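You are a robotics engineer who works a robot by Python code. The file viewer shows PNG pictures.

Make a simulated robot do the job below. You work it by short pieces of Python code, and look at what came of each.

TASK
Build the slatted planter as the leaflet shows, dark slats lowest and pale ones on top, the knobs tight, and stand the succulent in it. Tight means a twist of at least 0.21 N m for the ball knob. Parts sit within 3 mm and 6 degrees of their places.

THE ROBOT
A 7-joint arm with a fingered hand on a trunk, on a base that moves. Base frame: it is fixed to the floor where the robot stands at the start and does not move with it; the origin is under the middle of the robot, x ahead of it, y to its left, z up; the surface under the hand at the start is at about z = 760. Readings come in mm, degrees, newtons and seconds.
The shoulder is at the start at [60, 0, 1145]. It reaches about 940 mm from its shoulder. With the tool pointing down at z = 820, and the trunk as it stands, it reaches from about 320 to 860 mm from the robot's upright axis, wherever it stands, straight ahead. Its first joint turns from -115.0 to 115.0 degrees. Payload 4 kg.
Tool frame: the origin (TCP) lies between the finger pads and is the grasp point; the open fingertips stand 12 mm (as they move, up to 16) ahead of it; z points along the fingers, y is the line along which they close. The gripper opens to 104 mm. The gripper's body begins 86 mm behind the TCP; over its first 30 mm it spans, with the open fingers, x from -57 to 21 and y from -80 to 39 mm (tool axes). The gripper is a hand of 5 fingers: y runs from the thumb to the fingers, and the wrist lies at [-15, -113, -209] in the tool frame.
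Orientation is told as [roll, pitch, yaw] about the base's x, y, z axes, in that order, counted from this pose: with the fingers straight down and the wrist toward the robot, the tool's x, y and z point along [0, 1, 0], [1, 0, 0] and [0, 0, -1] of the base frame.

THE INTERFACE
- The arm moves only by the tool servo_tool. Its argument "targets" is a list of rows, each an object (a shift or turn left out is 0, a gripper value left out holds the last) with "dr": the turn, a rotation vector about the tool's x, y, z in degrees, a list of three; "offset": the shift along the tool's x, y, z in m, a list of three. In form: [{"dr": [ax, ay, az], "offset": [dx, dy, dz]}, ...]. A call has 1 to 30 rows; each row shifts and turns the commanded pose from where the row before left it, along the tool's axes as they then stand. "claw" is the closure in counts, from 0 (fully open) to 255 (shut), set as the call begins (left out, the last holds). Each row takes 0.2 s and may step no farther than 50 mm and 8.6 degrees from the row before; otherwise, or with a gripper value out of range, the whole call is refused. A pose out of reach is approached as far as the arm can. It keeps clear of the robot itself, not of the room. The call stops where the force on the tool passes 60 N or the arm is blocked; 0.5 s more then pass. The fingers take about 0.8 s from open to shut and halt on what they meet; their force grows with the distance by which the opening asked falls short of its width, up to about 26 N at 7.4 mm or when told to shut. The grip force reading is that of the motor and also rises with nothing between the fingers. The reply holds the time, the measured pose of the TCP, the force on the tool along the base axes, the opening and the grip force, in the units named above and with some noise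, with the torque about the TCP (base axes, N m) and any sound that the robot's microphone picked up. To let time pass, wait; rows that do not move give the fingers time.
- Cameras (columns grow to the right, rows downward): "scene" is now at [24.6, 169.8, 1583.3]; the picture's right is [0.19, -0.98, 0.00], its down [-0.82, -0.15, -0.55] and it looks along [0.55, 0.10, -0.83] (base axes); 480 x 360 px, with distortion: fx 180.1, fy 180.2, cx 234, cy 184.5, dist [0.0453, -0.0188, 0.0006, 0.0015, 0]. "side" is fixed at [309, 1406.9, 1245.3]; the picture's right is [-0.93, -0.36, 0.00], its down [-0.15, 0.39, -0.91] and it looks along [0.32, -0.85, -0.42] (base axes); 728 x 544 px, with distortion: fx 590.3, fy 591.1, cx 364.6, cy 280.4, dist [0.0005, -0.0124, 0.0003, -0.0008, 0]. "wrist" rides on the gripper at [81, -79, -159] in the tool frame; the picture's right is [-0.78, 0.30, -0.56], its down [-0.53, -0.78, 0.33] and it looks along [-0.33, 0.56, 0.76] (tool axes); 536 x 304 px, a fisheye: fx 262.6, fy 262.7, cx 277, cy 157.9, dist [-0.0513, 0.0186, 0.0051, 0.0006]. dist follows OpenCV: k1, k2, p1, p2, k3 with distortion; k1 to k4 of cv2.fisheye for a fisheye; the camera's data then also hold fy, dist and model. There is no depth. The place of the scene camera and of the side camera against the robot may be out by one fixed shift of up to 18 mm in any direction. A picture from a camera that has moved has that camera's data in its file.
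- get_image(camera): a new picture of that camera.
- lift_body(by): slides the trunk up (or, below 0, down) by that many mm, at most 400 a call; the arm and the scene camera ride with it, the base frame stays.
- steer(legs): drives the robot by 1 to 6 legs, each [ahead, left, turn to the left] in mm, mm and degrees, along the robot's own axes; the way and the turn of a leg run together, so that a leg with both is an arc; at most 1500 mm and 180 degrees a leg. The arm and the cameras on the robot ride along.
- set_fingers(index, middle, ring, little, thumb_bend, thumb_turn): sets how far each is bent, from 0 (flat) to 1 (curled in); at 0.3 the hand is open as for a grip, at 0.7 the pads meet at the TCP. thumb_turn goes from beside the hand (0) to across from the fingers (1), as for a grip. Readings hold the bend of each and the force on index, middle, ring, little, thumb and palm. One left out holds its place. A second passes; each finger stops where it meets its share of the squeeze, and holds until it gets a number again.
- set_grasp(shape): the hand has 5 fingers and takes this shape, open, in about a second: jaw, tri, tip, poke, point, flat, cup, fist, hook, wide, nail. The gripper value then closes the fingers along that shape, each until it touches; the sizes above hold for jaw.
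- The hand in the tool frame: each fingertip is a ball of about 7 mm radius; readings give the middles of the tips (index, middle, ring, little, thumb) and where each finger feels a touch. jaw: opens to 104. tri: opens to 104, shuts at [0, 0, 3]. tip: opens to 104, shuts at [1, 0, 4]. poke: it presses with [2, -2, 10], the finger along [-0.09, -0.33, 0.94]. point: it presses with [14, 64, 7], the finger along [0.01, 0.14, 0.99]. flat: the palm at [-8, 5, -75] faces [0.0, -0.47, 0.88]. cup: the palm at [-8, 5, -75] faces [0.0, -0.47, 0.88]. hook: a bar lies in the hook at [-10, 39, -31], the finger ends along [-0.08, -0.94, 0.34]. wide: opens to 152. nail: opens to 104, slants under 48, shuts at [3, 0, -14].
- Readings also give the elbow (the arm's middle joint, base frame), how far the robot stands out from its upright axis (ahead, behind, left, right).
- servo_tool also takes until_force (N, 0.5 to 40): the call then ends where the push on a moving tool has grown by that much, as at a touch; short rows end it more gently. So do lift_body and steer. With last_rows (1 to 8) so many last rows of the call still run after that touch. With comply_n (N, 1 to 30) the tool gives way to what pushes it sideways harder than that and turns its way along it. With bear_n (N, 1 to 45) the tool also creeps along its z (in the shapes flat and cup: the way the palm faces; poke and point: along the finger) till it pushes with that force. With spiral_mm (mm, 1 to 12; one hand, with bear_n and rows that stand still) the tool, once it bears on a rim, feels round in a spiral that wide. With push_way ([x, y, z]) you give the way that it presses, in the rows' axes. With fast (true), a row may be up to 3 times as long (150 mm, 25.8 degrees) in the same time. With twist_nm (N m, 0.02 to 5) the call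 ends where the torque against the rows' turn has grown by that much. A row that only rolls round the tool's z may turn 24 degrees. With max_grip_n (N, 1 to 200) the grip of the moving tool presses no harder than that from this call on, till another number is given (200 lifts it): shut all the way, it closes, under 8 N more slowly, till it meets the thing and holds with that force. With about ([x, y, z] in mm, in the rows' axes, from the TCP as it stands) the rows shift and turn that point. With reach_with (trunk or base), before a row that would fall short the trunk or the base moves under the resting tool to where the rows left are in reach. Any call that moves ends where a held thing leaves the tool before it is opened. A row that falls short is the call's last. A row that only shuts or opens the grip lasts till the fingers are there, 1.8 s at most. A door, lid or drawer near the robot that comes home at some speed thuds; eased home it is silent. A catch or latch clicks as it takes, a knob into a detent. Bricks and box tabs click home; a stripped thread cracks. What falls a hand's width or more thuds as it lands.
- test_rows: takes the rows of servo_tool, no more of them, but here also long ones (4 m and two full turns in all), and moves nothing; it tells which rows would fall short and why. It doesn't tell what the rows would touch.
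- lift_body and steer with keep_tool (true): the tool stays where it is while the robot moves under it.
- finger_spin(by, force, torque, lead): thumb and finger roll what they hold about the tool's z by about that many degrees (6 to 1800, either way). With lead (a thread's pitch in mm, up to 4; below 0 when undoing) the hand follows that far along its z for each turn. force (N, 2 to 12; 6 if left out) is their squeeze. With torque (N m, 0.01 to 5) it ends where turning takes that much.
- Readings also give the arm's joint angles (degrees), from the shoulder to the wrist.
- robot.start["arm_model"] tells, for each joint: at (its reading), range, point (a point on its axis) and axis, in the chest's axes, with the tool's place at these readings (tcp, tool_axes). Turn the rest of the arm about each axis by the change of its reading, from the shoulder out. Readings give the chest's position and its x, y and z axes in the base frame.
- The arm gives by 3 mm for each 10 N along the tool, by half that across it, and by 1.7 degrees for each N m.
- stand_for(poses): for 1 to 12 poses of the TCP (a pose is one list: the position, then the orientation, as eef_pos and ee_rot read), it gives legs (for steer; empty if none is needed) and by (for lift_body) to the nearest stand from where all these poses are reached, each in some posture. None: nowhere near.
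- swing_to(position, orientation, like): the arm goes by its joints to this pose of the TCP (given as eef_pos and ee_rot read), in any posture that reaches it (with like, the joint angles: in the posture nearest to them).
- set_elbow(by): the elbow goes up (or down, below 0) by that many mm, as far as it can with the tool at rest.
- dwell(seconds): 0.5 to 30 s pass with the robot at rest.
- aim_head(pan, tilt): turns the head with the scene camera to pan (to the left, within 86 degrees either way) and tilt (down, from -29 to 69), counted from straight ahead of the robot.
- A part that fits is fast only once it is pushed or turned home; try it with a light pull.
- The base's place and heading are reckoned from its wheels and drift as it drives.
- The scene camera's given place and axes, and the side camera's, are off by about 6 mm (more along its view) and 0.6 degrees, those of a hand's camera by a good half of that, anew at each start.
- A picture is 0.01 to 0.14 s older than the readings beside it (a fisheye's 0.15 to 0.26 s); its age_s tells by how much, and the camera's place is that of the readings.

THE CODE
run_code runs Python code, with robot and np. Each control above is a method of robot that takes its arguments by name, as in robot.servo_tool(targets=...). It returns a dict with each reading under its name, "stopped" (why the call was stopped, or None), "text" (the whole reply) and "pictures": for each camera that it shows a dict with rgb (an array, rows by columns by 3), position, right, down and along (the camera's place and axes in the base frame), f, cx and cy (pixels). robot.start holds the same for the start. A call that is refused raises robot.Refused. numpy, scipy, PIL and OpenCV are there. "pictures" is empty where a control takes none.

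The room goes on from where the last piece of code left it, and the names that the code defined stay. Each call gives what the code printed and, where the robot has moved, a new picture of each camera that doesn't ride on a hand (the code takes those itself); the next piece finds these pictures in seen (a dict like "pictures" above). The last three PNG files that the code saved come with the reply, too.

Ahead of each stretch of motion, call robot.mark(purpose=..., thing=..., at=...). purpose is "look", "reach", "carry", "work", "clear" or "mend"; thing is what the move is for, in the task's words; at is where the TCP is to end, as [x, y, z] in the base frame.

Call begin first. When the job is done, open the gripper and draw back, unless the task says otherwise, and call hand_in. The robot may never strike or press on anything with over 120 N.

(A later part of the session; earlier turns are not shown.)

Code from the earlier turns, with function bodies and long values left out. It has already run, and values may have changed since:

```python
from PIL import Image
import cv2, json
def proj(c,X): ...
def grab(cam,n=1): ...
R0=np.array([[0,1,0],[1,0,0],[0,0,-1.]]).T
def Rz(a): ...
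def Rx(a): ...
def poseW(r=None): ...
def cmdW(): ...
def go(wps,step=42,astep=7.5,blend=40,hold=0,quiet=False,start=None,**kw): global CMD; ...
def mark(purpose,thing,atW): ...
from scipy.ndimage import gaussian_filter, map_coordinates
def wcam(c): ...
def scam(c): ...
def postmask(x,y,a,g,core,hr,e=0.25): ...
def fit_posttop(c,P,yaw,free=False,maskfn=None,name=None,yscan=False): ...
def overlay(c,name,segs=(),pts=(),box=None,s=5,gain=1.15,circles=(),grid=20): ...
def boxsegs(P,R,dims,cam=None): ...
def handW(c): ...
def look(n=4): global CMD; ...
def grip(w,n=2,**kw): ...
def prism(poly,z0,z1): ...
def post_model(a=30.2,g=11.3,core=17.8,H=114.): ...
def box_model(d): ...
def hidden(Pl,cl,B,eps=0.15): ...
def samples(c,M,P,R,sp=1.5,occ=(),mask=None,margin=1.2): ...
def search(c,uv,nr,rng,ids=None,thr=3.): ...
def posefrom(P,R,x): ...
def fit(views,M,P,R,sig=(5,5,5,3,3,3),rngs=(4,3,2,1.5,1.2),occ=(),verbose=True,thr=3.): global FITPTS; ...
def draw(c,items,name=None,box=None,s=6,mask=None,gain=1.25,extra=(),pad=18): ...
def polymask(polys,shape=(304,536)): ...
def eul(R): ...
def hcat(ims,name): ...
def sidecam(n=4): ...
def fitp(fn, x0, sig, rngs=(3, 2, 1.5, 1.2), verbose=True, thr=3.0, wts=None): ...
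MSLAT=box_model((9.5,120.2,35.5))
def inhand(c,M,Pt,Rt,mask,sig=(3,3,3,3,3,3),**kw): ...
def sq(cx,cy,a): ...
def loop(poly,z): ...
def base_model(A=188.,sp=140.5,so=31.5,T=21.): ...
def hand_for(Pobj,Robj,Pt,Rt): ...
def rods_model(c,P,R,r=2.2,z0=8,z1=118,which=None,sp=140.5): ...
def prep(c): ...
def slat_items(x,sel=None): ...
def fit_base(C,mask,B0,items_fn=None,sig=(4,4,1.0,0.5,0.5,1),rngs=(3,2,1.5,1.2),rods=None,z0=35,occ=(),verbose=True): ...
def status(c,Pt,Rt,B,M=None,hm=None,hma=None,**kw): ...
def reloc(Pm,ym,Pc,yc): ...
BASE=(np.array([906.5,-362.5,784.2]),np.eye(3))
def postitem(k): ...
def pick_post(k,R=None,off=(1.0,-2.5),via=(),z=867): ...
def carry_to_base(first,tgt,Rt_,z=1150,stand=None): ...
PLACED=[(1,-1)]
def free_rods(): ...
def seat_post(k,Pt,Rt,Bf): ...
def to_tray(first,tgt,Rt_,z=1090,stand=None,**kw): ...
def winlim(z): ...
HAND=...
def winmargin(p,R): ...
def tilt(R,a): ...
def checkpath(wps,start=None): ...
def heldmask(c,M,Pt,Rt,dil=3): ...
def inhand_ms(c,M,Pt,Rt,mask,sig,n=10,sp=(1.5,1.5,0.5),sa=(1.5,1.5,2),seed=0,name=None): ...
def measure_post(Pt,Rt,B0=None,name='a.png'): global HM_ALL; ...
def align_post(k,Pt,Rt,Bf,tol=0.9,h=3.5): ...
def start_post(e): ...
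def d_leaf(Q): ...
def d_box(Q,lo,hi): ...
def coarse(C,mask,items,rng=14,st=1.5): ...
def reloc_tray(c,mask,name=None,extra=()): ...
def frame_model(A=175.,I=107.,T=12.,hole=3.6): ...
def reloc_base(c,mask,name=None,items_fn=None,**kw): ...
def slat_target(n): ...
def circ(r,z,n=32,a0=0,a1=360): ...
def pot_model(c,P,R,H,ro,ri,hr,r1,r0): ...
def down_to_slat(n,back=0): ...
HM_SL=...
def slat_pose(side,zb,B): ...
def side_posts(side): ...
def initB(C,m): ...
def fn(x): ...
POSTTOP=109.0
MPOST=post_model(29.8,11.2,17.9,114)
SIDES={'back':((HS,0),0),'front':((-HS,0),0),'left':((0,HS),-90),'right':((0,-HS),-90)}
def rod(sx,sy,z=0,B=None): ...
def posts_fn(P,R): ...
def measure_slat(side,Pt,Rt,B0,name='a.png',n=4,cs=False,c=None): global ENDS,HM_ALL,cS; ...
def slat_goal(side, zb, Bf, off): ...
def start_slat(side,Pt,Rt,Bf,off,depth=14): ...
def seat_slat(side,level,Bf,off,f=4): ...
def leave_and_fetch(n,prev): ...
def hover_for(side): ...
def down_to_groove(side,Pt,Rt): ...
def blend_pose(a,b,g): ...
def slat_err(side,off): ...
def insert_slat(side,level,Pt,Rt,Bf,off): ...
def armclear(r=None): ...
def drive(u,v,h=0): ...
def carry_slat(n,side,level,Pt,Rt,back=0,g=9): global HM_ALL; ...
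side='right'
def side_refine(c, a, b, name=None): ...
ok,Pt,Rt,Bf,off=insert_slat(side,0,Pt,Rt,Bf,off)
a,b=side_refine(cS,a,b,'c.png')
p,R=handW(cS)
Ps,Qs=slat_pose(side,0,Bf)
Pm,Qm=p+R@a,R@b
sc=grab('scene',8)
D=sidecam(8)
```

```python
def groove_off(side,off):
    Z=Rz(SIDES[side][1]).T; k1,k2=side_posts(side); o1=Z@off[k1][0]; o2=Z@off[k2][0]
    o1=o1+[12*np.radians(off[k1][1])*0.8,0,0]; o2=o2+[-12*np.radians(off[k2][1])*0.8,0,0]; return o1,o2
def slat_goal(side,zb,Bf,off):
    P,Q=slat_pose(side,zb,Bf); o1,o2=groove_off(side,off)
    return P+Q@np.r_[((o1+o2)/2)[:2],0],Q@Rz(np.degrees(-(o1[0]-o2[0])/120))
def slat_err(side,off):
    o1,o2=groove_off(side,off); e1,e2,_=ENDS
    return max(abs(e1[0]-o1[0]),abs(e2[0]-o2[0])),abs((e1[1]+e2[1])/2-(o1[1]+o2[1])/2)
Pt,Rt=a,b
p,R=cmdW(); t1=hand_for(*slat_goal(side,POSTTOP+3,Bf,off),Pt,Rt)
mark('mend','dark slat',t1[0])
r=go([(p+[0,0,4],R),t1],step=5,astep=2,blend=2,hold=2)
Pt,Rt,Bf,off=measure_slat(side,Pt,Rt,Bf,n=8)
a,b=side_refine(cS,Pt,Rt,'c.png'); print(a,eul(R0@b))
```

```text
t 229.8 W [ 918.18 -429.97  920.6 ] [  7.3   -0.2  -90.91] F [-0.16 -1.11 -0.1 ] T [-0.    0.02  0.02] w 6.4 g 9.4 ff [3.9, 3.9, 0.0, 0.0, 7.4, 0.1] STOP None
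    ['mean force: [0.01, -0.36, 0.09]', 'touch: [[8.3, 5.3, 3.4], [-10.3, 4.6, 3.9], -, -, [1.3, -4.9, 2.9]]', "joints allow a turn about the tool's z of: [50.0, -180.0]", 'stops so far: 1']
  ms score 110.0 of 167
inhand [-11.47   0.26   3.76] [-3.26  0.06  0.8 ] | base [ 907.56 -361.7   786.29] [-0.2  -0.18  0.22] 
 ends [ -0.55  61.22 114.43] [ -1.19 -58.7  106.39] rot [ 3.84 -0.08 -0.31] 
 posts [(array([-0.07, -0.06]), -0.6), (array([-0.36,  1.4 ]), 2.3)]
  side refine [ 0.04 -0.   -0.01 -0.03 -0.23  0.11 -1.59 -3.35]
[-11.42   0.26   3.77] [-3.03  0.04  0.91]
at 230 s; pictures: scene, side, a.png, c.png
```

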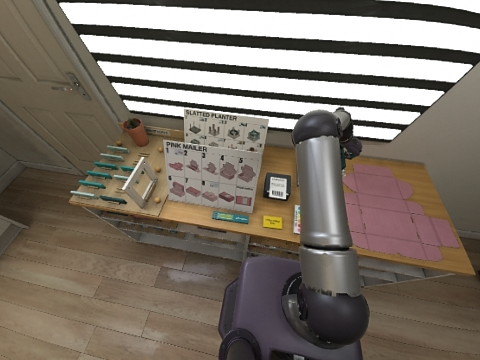

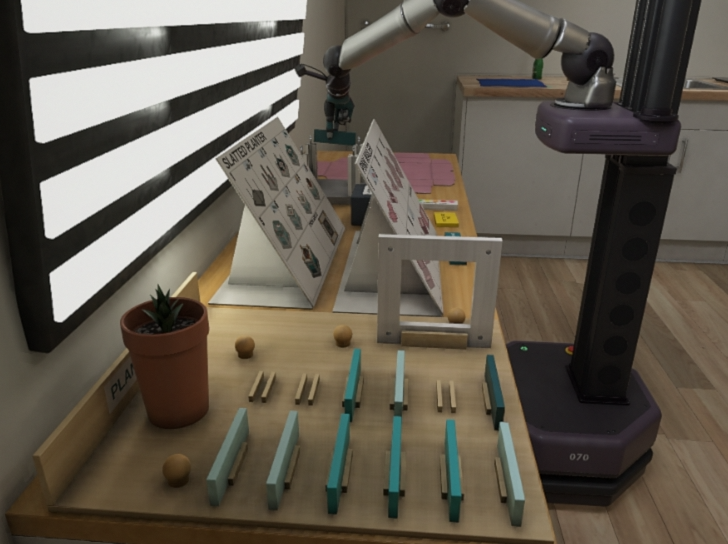

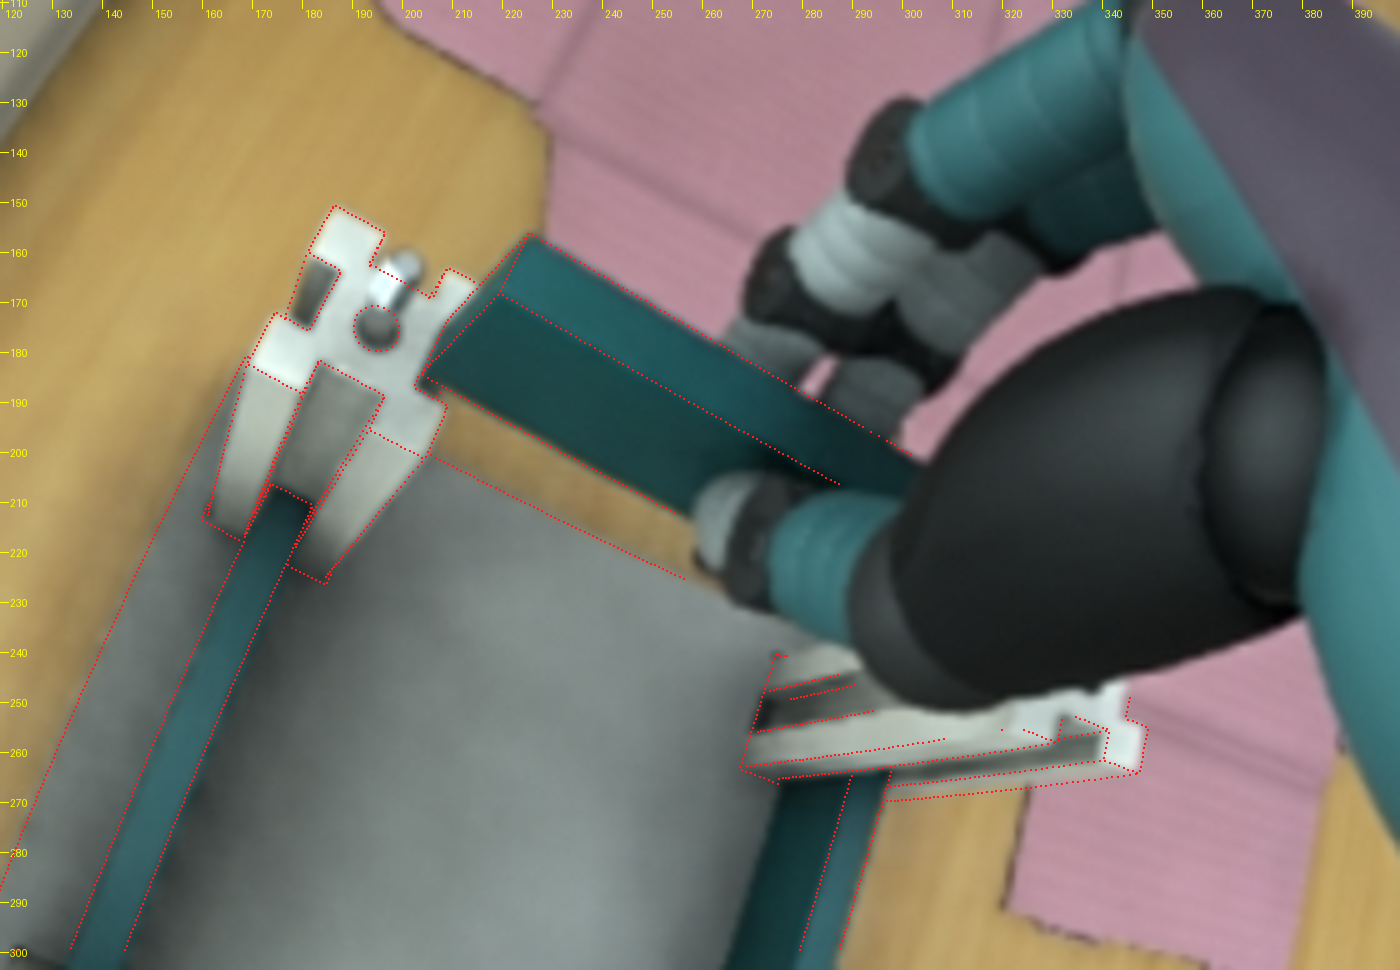

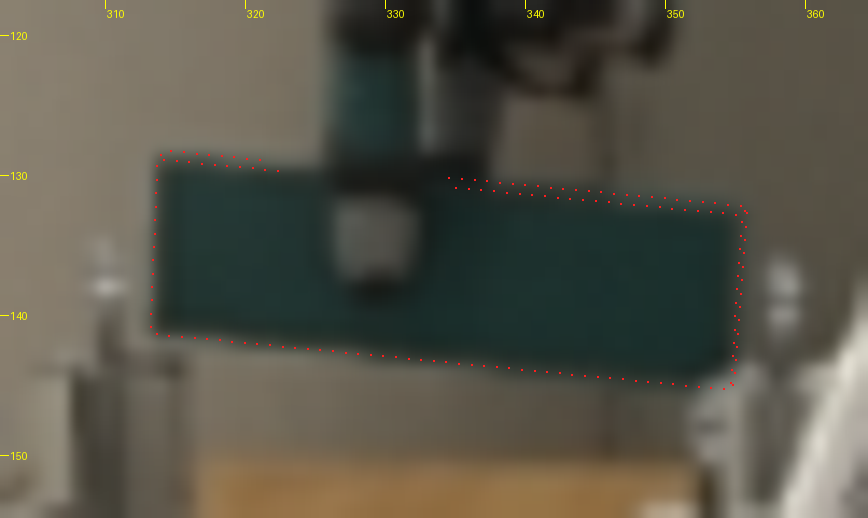

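```python
P,Q=slat_pose(side,0,Bf)
def slat_at(x1,x2,yc,z1,z2):
    Ps,Qs=slat_pose(side,0,Bf); Qr=Rz(np.degrees(-(x1-x2)/120))@Rx(np.degrees((z1-z2)/120))
    bot=np.array([(x1+x2)/2,yc,(z1+z2)/2-17.75]); return Ps+Qs@(bot+Qr@[0,0,17.75]),Qs@Qr
ta=hand_for(*slat_at(-0.2,-0.8,0.2,112.5,105.5),Pt,Rt)
tb=hand_for(*slat_at(-0.2,-0.8,0.2,103,102),Pt,Rt)
r=go([ta,tb,(tb[0]+[0,0,-5],tb[1])],step=2.5,astep=1.0,until_force=2.5,blend=0.1,hold=1)
Pt,Rt,Bf,off=measure_slat(side,Pt,Rt,Bf,n=8)
a,b=side_refine(cS,Pt,Rt,'c.png'); print(a,eul(R0@b))
```

```text
t 231.6 W [ 919.69 -429.52  907.4 ] [  3.8    0.1  -90.81] F [ 1.33 -0.13  1.1 ] T [-0.02  0.05  0.04] w 7.1 g 9.4 ff [3.9, 4.6, 0.0, 0.1, 7.7, 0.0] STOP None
    ['touch: [[7.8, 6.5, 4.2], [-8.3, 5.3, 3.3], -, -, [1.5, -3.5, 2.5]]', "joints allow a turn about the tool's z of: [40.0, -170.0]", 'stops so far: 1']
  ms score 105.8 of 170
inhand [-11.04   1.06   3.53] [-7.87 -0.35  1.04] | base [ 908.17 -362.89  784.9 ] [-0.38 -0.06 -0.04] 
 ends [ 0.17 59.68 95.78] [  0.52 -60.21 104.36] rot [-4.09 -0.01  0.17] 
 posts [(array([-0.11, -0.05]), -0.6), (array([0.04, 0.74]), 2.8)]
  side refine [ 0.13  0.1   0.21  0.05  0.78 -0.37 -1.9  -1.81]
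[-10.89   0.95   3.33] [-8.65 -0.33  0.67]
at 232 s; pictures: scene, side, a.png, c.png
```

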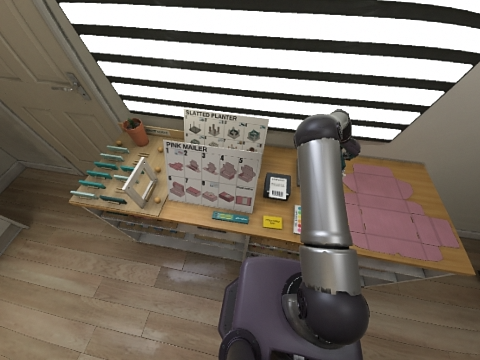

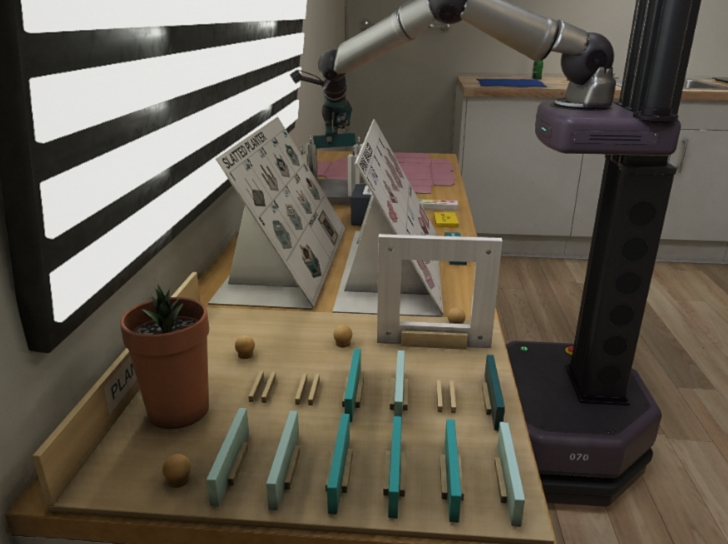

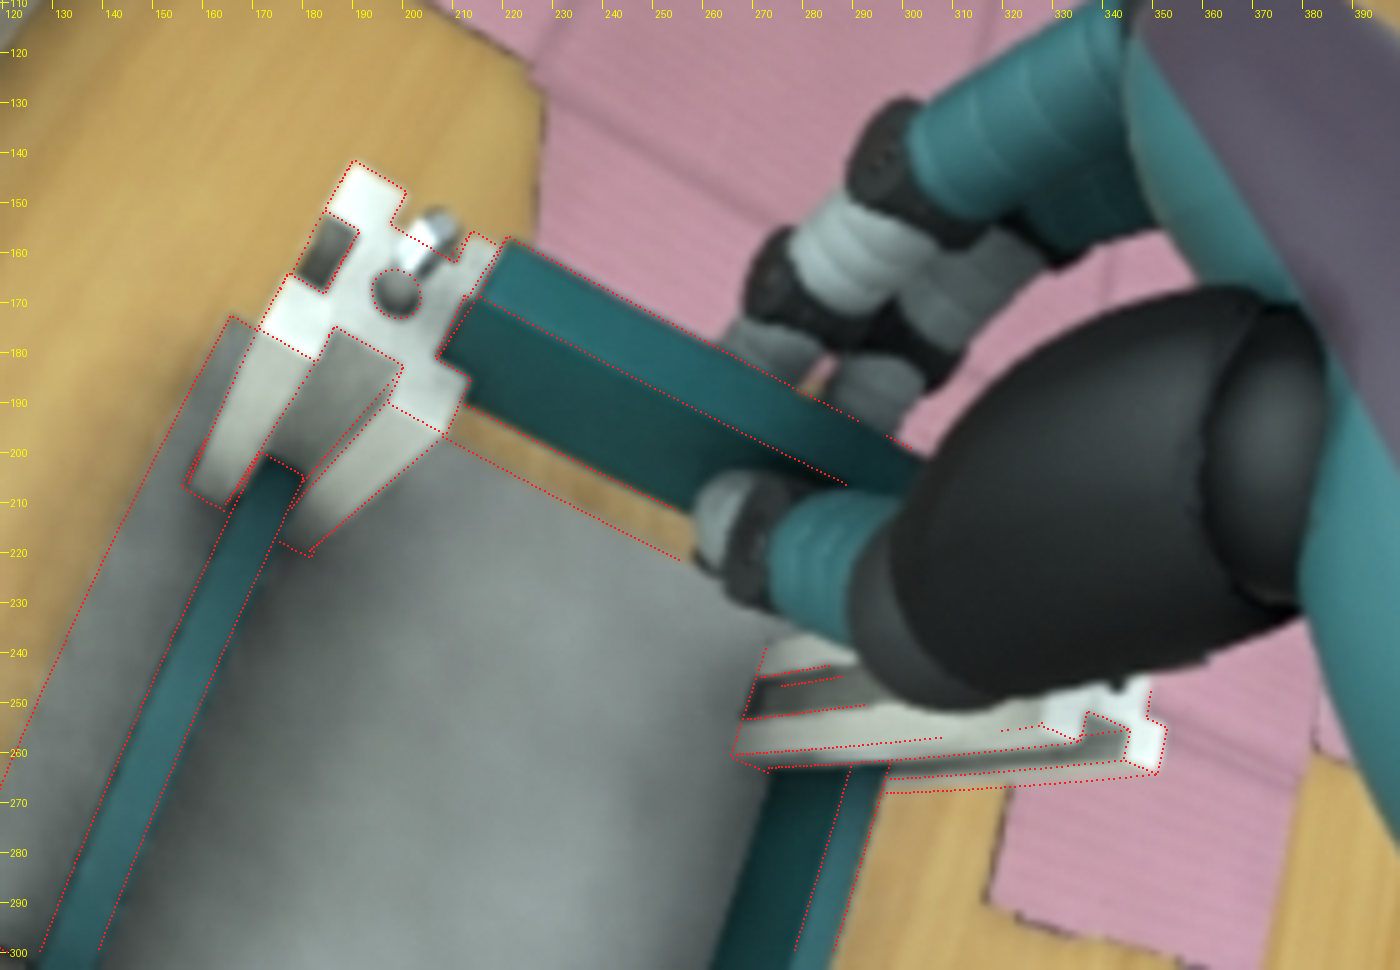

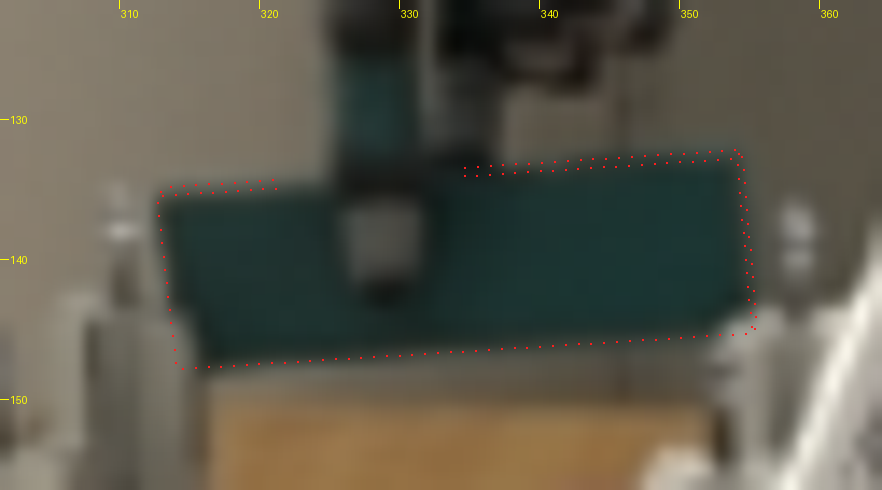

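```python
D=prep(sidecam(24)); p,R=handW(cS); Pm,Qm=p+R@a,R@b
its=[(MPOST,rod(sx,sy,POSTTOP,Bf)+[-1.9,0,-1.8],Bf[1]) for sx,sy in PLACED]+[(MSLAT,Pm+[-1.9,0,-1.8],Qm)]
im1=overlay(D,None,box=(303,128,368,160),s=21,gain=1.7,grid=5)
im2=draw(D,its,None,box=(303,128,368,160),s=21,gain=1.7)
Image.fromarray(np.vstack([im1,im2])).save('a.png')
c=look(12); Cc=prep(wcam(c))
im1=overlay(Cc,None,box=(255,225,365,280),s=12,gain=1.3,grid=10)
im2=draw(Cc,posts_fn(*Bf)+[(MSLAT,Pm,Qm)],None,box=(255,225,365,280),s=12,gain=1.3)
Image.fromarray(np.vstack([im1,im2])).save('b.png')
```

```text
at 232 s; pictures: a.png, b.png
```

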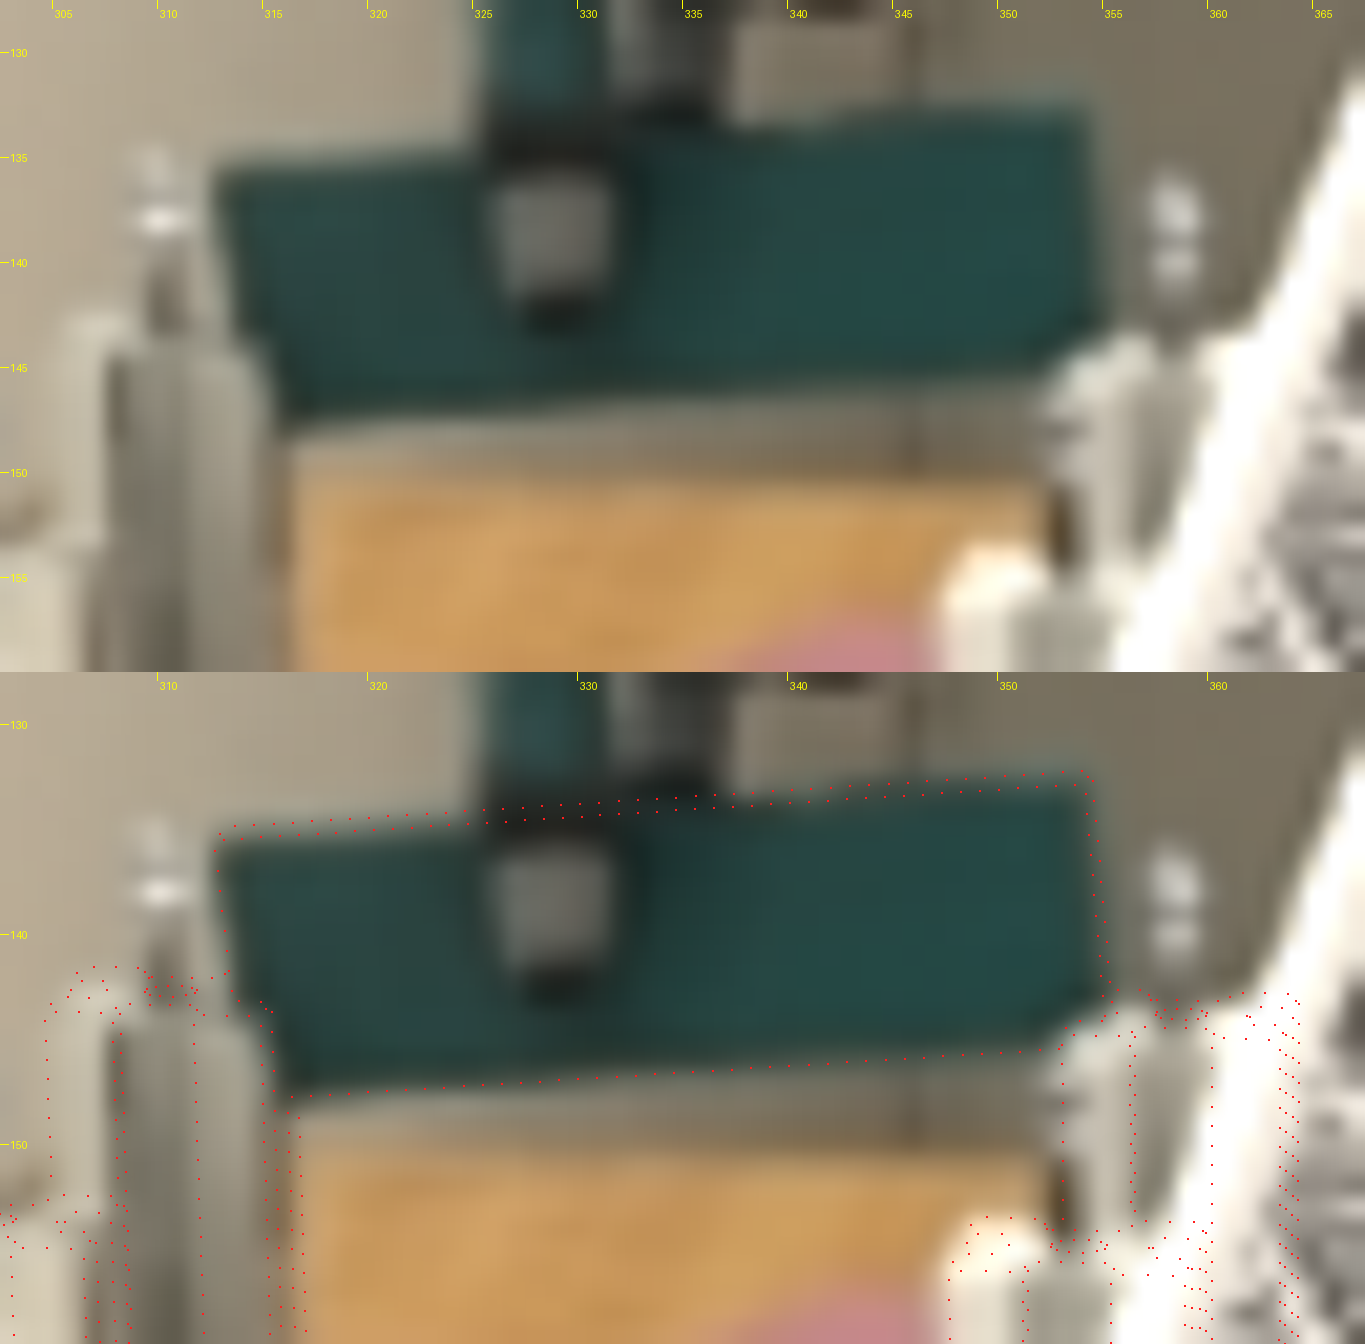

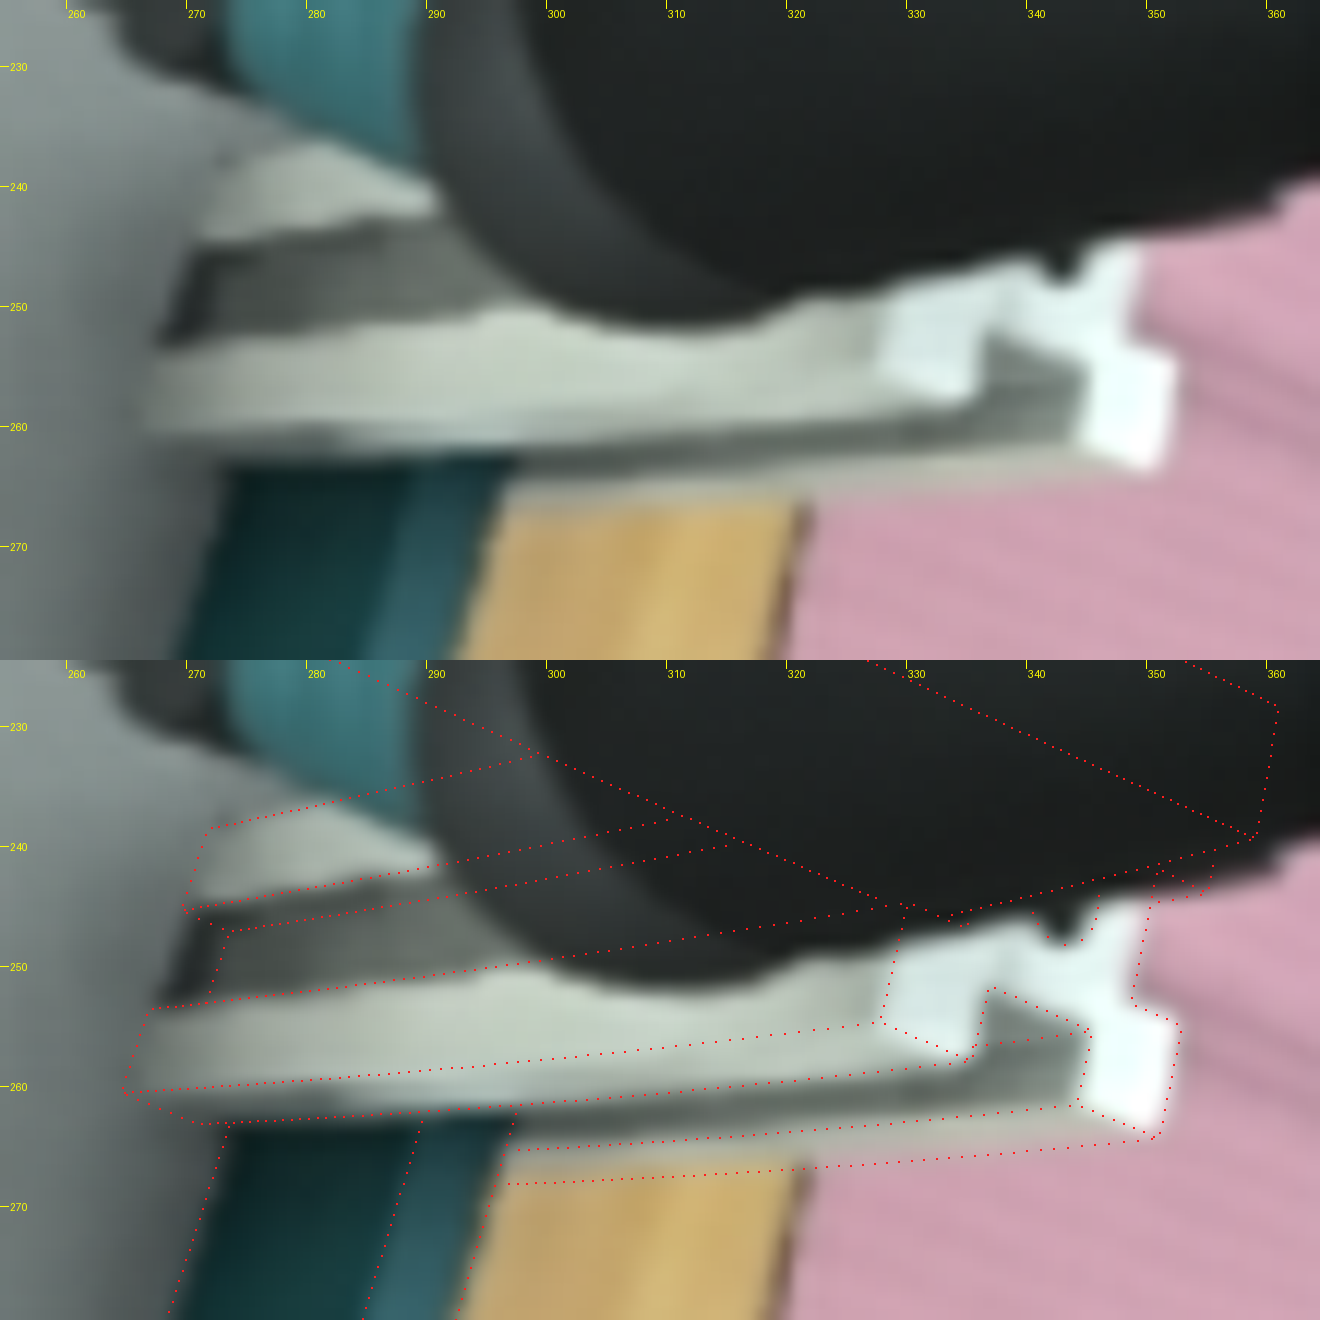

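```python
Pt,Rt=a,b
p,R=cmdW(); Ps,Qs=slat_pose(side,0,Bf)
piv=Ps+Qs@[0,60,90]
def about(p,R,piv,Q): return piv+Q@(p-piv),Q@R
p1=p+Qs@[0,0.7,2.5]
t2=about(p1,R,piv,Rz(1.3))
r=go([(p1,R),t2],step=0.6,astep=0.3,blend=0.1,hold=2)
Pt,Rt,Bf,off=measure_slat(side,Pt,Rt,Bf,n=8)
a,b=side_refine(cS,Pt,Rt,'c.png'); print(a,eul(R0@b))
```

```text
t 234.3 W [ 919.09 -430.38  908.8 ] [  3.8    0.1  -89.71] F [0.7  0.82 0.4 ] T [-0.02  0.01  0.01] w 7.0 g 8.6 ff [4.3, 3.7, 0.0, 0.0, 7.9, 0.1] STOP None
    ['mean force: [0.63, -0.26, -0.22]', 'touch: [[7.2, 6.0, 4.0], [-8.6, 6.3, 2.9], -, -, [-1.0, -3.7, 3.1]]', "joints allow a turn about the tool's z of: [40.0, -170.0]", 'stops so far: 1']
  ms score 107.6 of 168
inhand [-11.38   0.3    3.24] [-4.54 -0.94  0.2 ] | base [ 907.29 -361.91  786.01] [-0.05 -0.    0.27] 
 ends [ -0.25  60.05 100.76] [  0.31 -60.14 102.05] rot [-0.62 -0.84  0.28] 
 posts [(array([-0.17, -0.11]), -0.7), (array([0.16, 0.93]), 2.5)]
  side refine [-0.    0.07  0.13 -0.02 -0.   -0.   -1.3  -3.15]
[-11.37   0.23   3.11] [-4.54 -0.96  0.2 ]
at 234 s; pictures: scene, side, a.png, c.png
```

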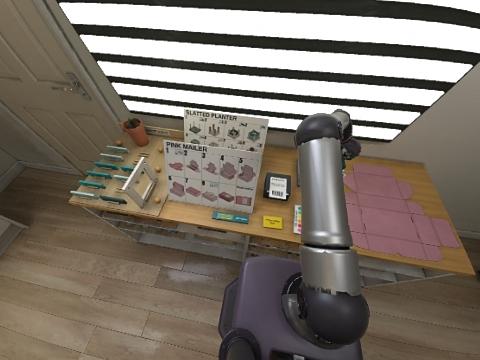

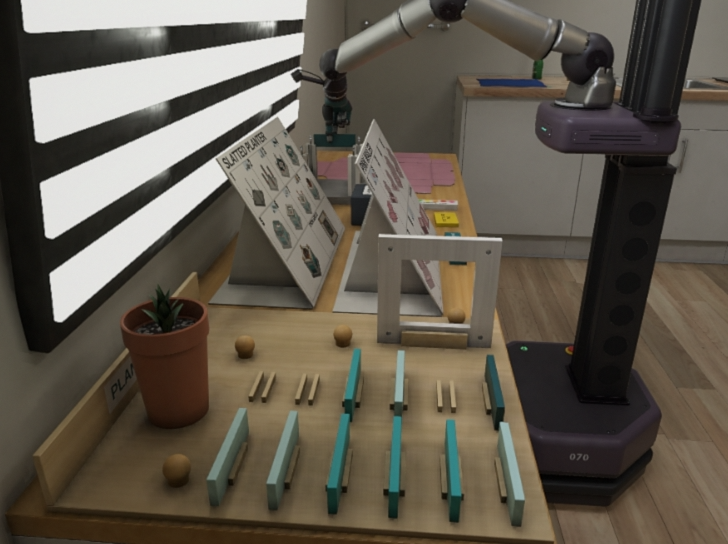

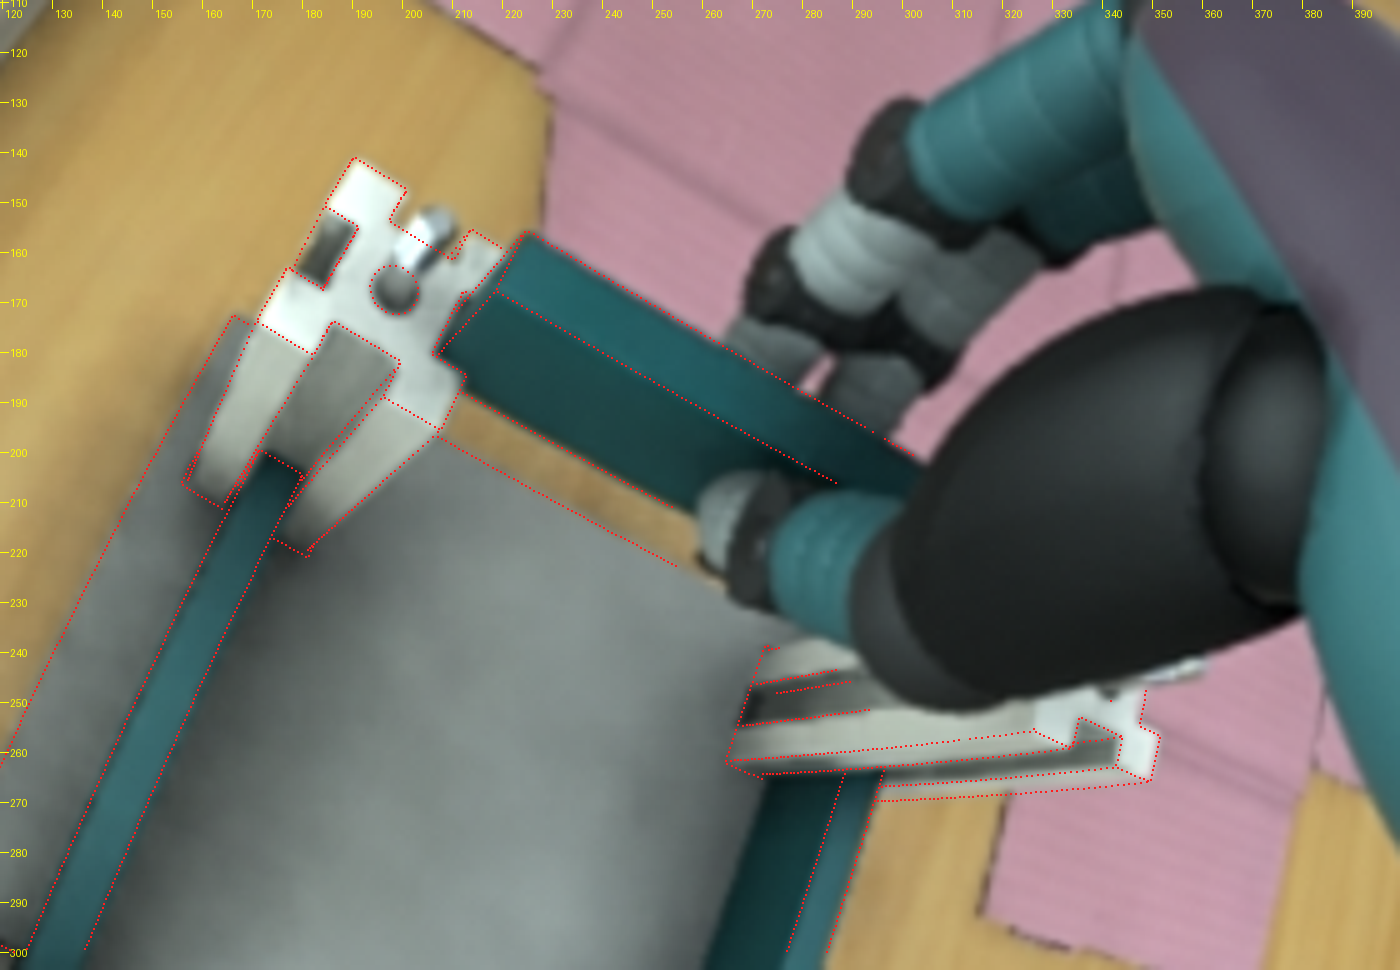

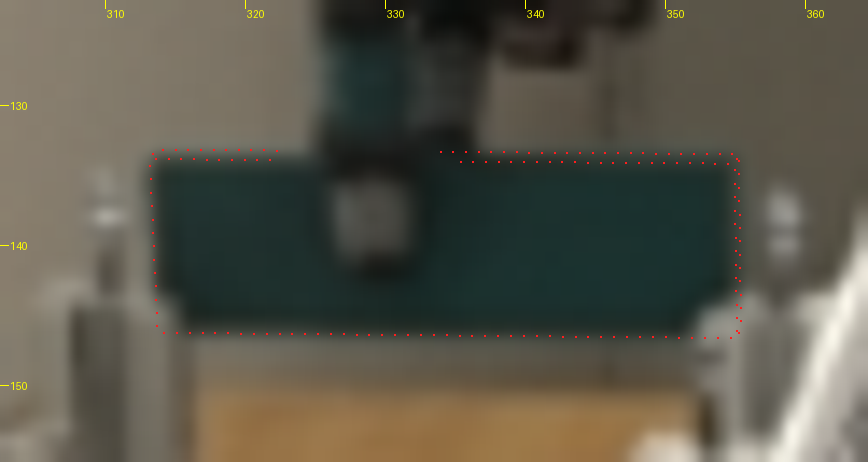

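```python
Pt,Rt=a,b
p,R=cmdW(); mark('carry','dark slat',p+[0,0,-102])
r=go([(p+[0,0,-15],R)],step=5,until_force=2.5,hold=1)
Pt,Rt,Bf,off=measure_slat(side,Pt,Rt,Bf,n=8)
if not r['stopped'] and max(ENDS[0][2],ENDS[1][2])<93:
    r=seat_slat(side,0,Bf,off); p,R=poseW(); print('bottom',(p+R@Pt)[2]-17.75-BASE[0][2]); armclear()
    c=look(3); overlay(wcam(c),'a.png',box=(100,60,420,304),s=4)
```

```text
t 235.6 W [ 919.38 -430.79  894.2 ] [  3.8    0.1  -89.71] F [ 0.41 -0.35 -0.4 ] T [-0.01  0.03 -0.03] w 6.9 g 9.1 ff [4.6, 3.6, 0.0, 0.1, 7.8, 0.0] STOP None
    ['touch: [[7.8, 5.4, 4.4], [-9.3, 5.7, 3.0], -, -, [-0.4, -3.8, 3.2]]', "joints allow a turn about the tool's z of: [40.0, -170.0]", 'stops so far: 1']
  ms score 98.2 of 171
inhand [-11.62  -0.48   2.12] [-8.64 -0.74 -2.46] | base [ 906.25 -362.42  785.77] [-0.19  0.09  0.19] 
 ends [ 1.63 58.71 83.53] [ -3.42 -60.99  93.25] rot [-4.64 -0.42 -2.38] 
 posts [(array([-0.12, -0.11]), -0.5), (array([0.12, 1.23]), 2.4)]
at 236 s; pictures: scene, side, a.png
```

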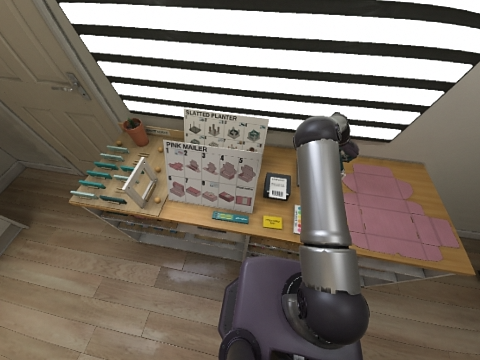

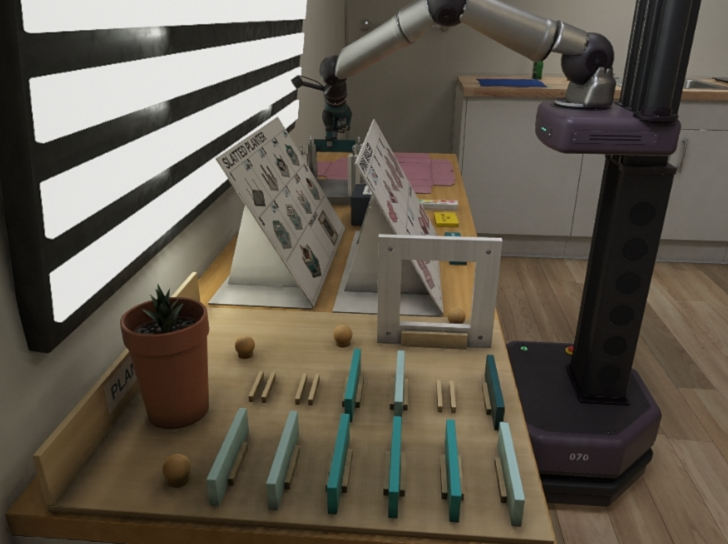

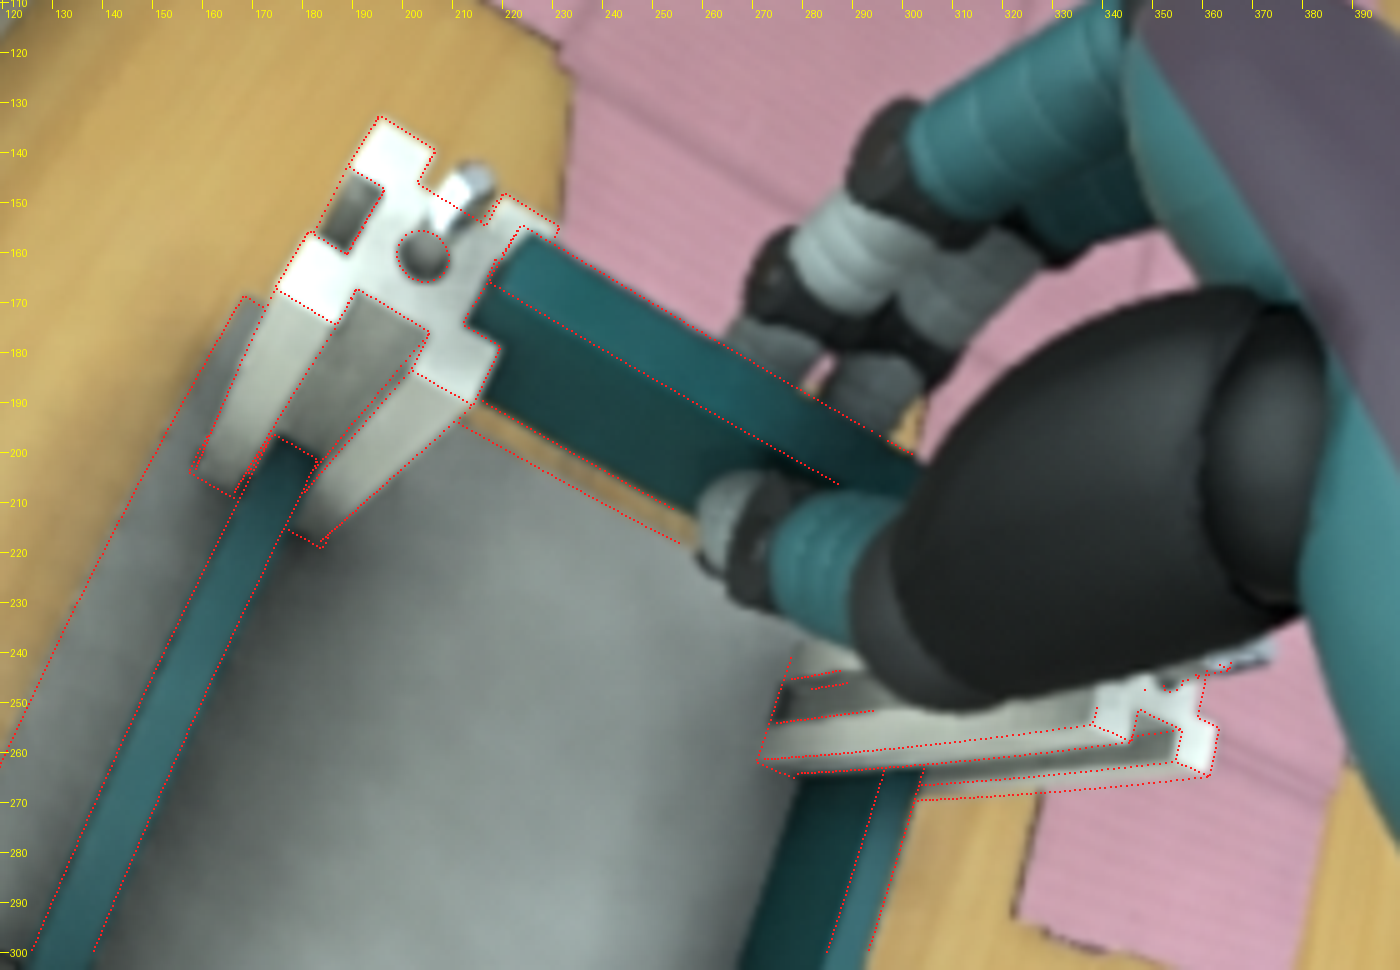

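```python
Pt,Rt=a,b
a2,b2=side_refine(cS,Pt,Rt,'c.png'); print(a2,eul(R0@b2))
p,R=handW(cS); lev=eul(slat_pose(side,0,Bf)[1].T@R@b2); print(lev)
if abs(lev[0])<1.8:
    p,R=cmdW(); r=go([(p+[0,0,-97],R)],step=6,until_force=4); p,R=poseW(); print('bottom',(p+R@Pt)[2]-17.75-BASE[0][2]); armclear()
    c=look(3); overlay(wcam(c),'a.png',box=(100,60,420,304),s=4)
```

```text
side refine [-0.    0.09  0.12  0.01 -0.79  0.08 -2.44 -4.12]
[-11.36   0.14   2.98] [-3.75 -0.95  0.26]
[ 0.26 -0.82  0.32]
t 240.1 W [ 918.43 -430.47  809.1 ] [  3.8    0.1  -89.71] F [-0.19  0.06  1.2 ] T [-0.   -0.01  0.01] w 6.4 g 8.3 ff [4.9, 3.3, 0.0, 0.0, 8.3, 0.0] STOP stopped in row 18: the force on the tool changed by as much as was asked; the commanded pose now lies on the row's line, as far along as the tool got
    ['touch: [[7.8, 6.1, 3.6], [-9.4, 6.3, 4.2], -, -, [-0.2, -4.4, 2.6]]', "joints allow a turn about the tool's z of: [30.0, -160.0]", 'stops so far: 1', "stopped in row 18: the force on the tool changed by as much as was asked; the commanded pose now lies on the row's line, as far along as the tool got"]
bottom 3.296517857495701
  elbow [ 627.8  -177.52 1200.4 ] forearm axis to leaflets 199 213 joints [-7.3, 80.3, -37.8, 53.7, 0.3, 44.8, 91.6]
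at 240 s; pictures: scene, side, c.png, a.png
```

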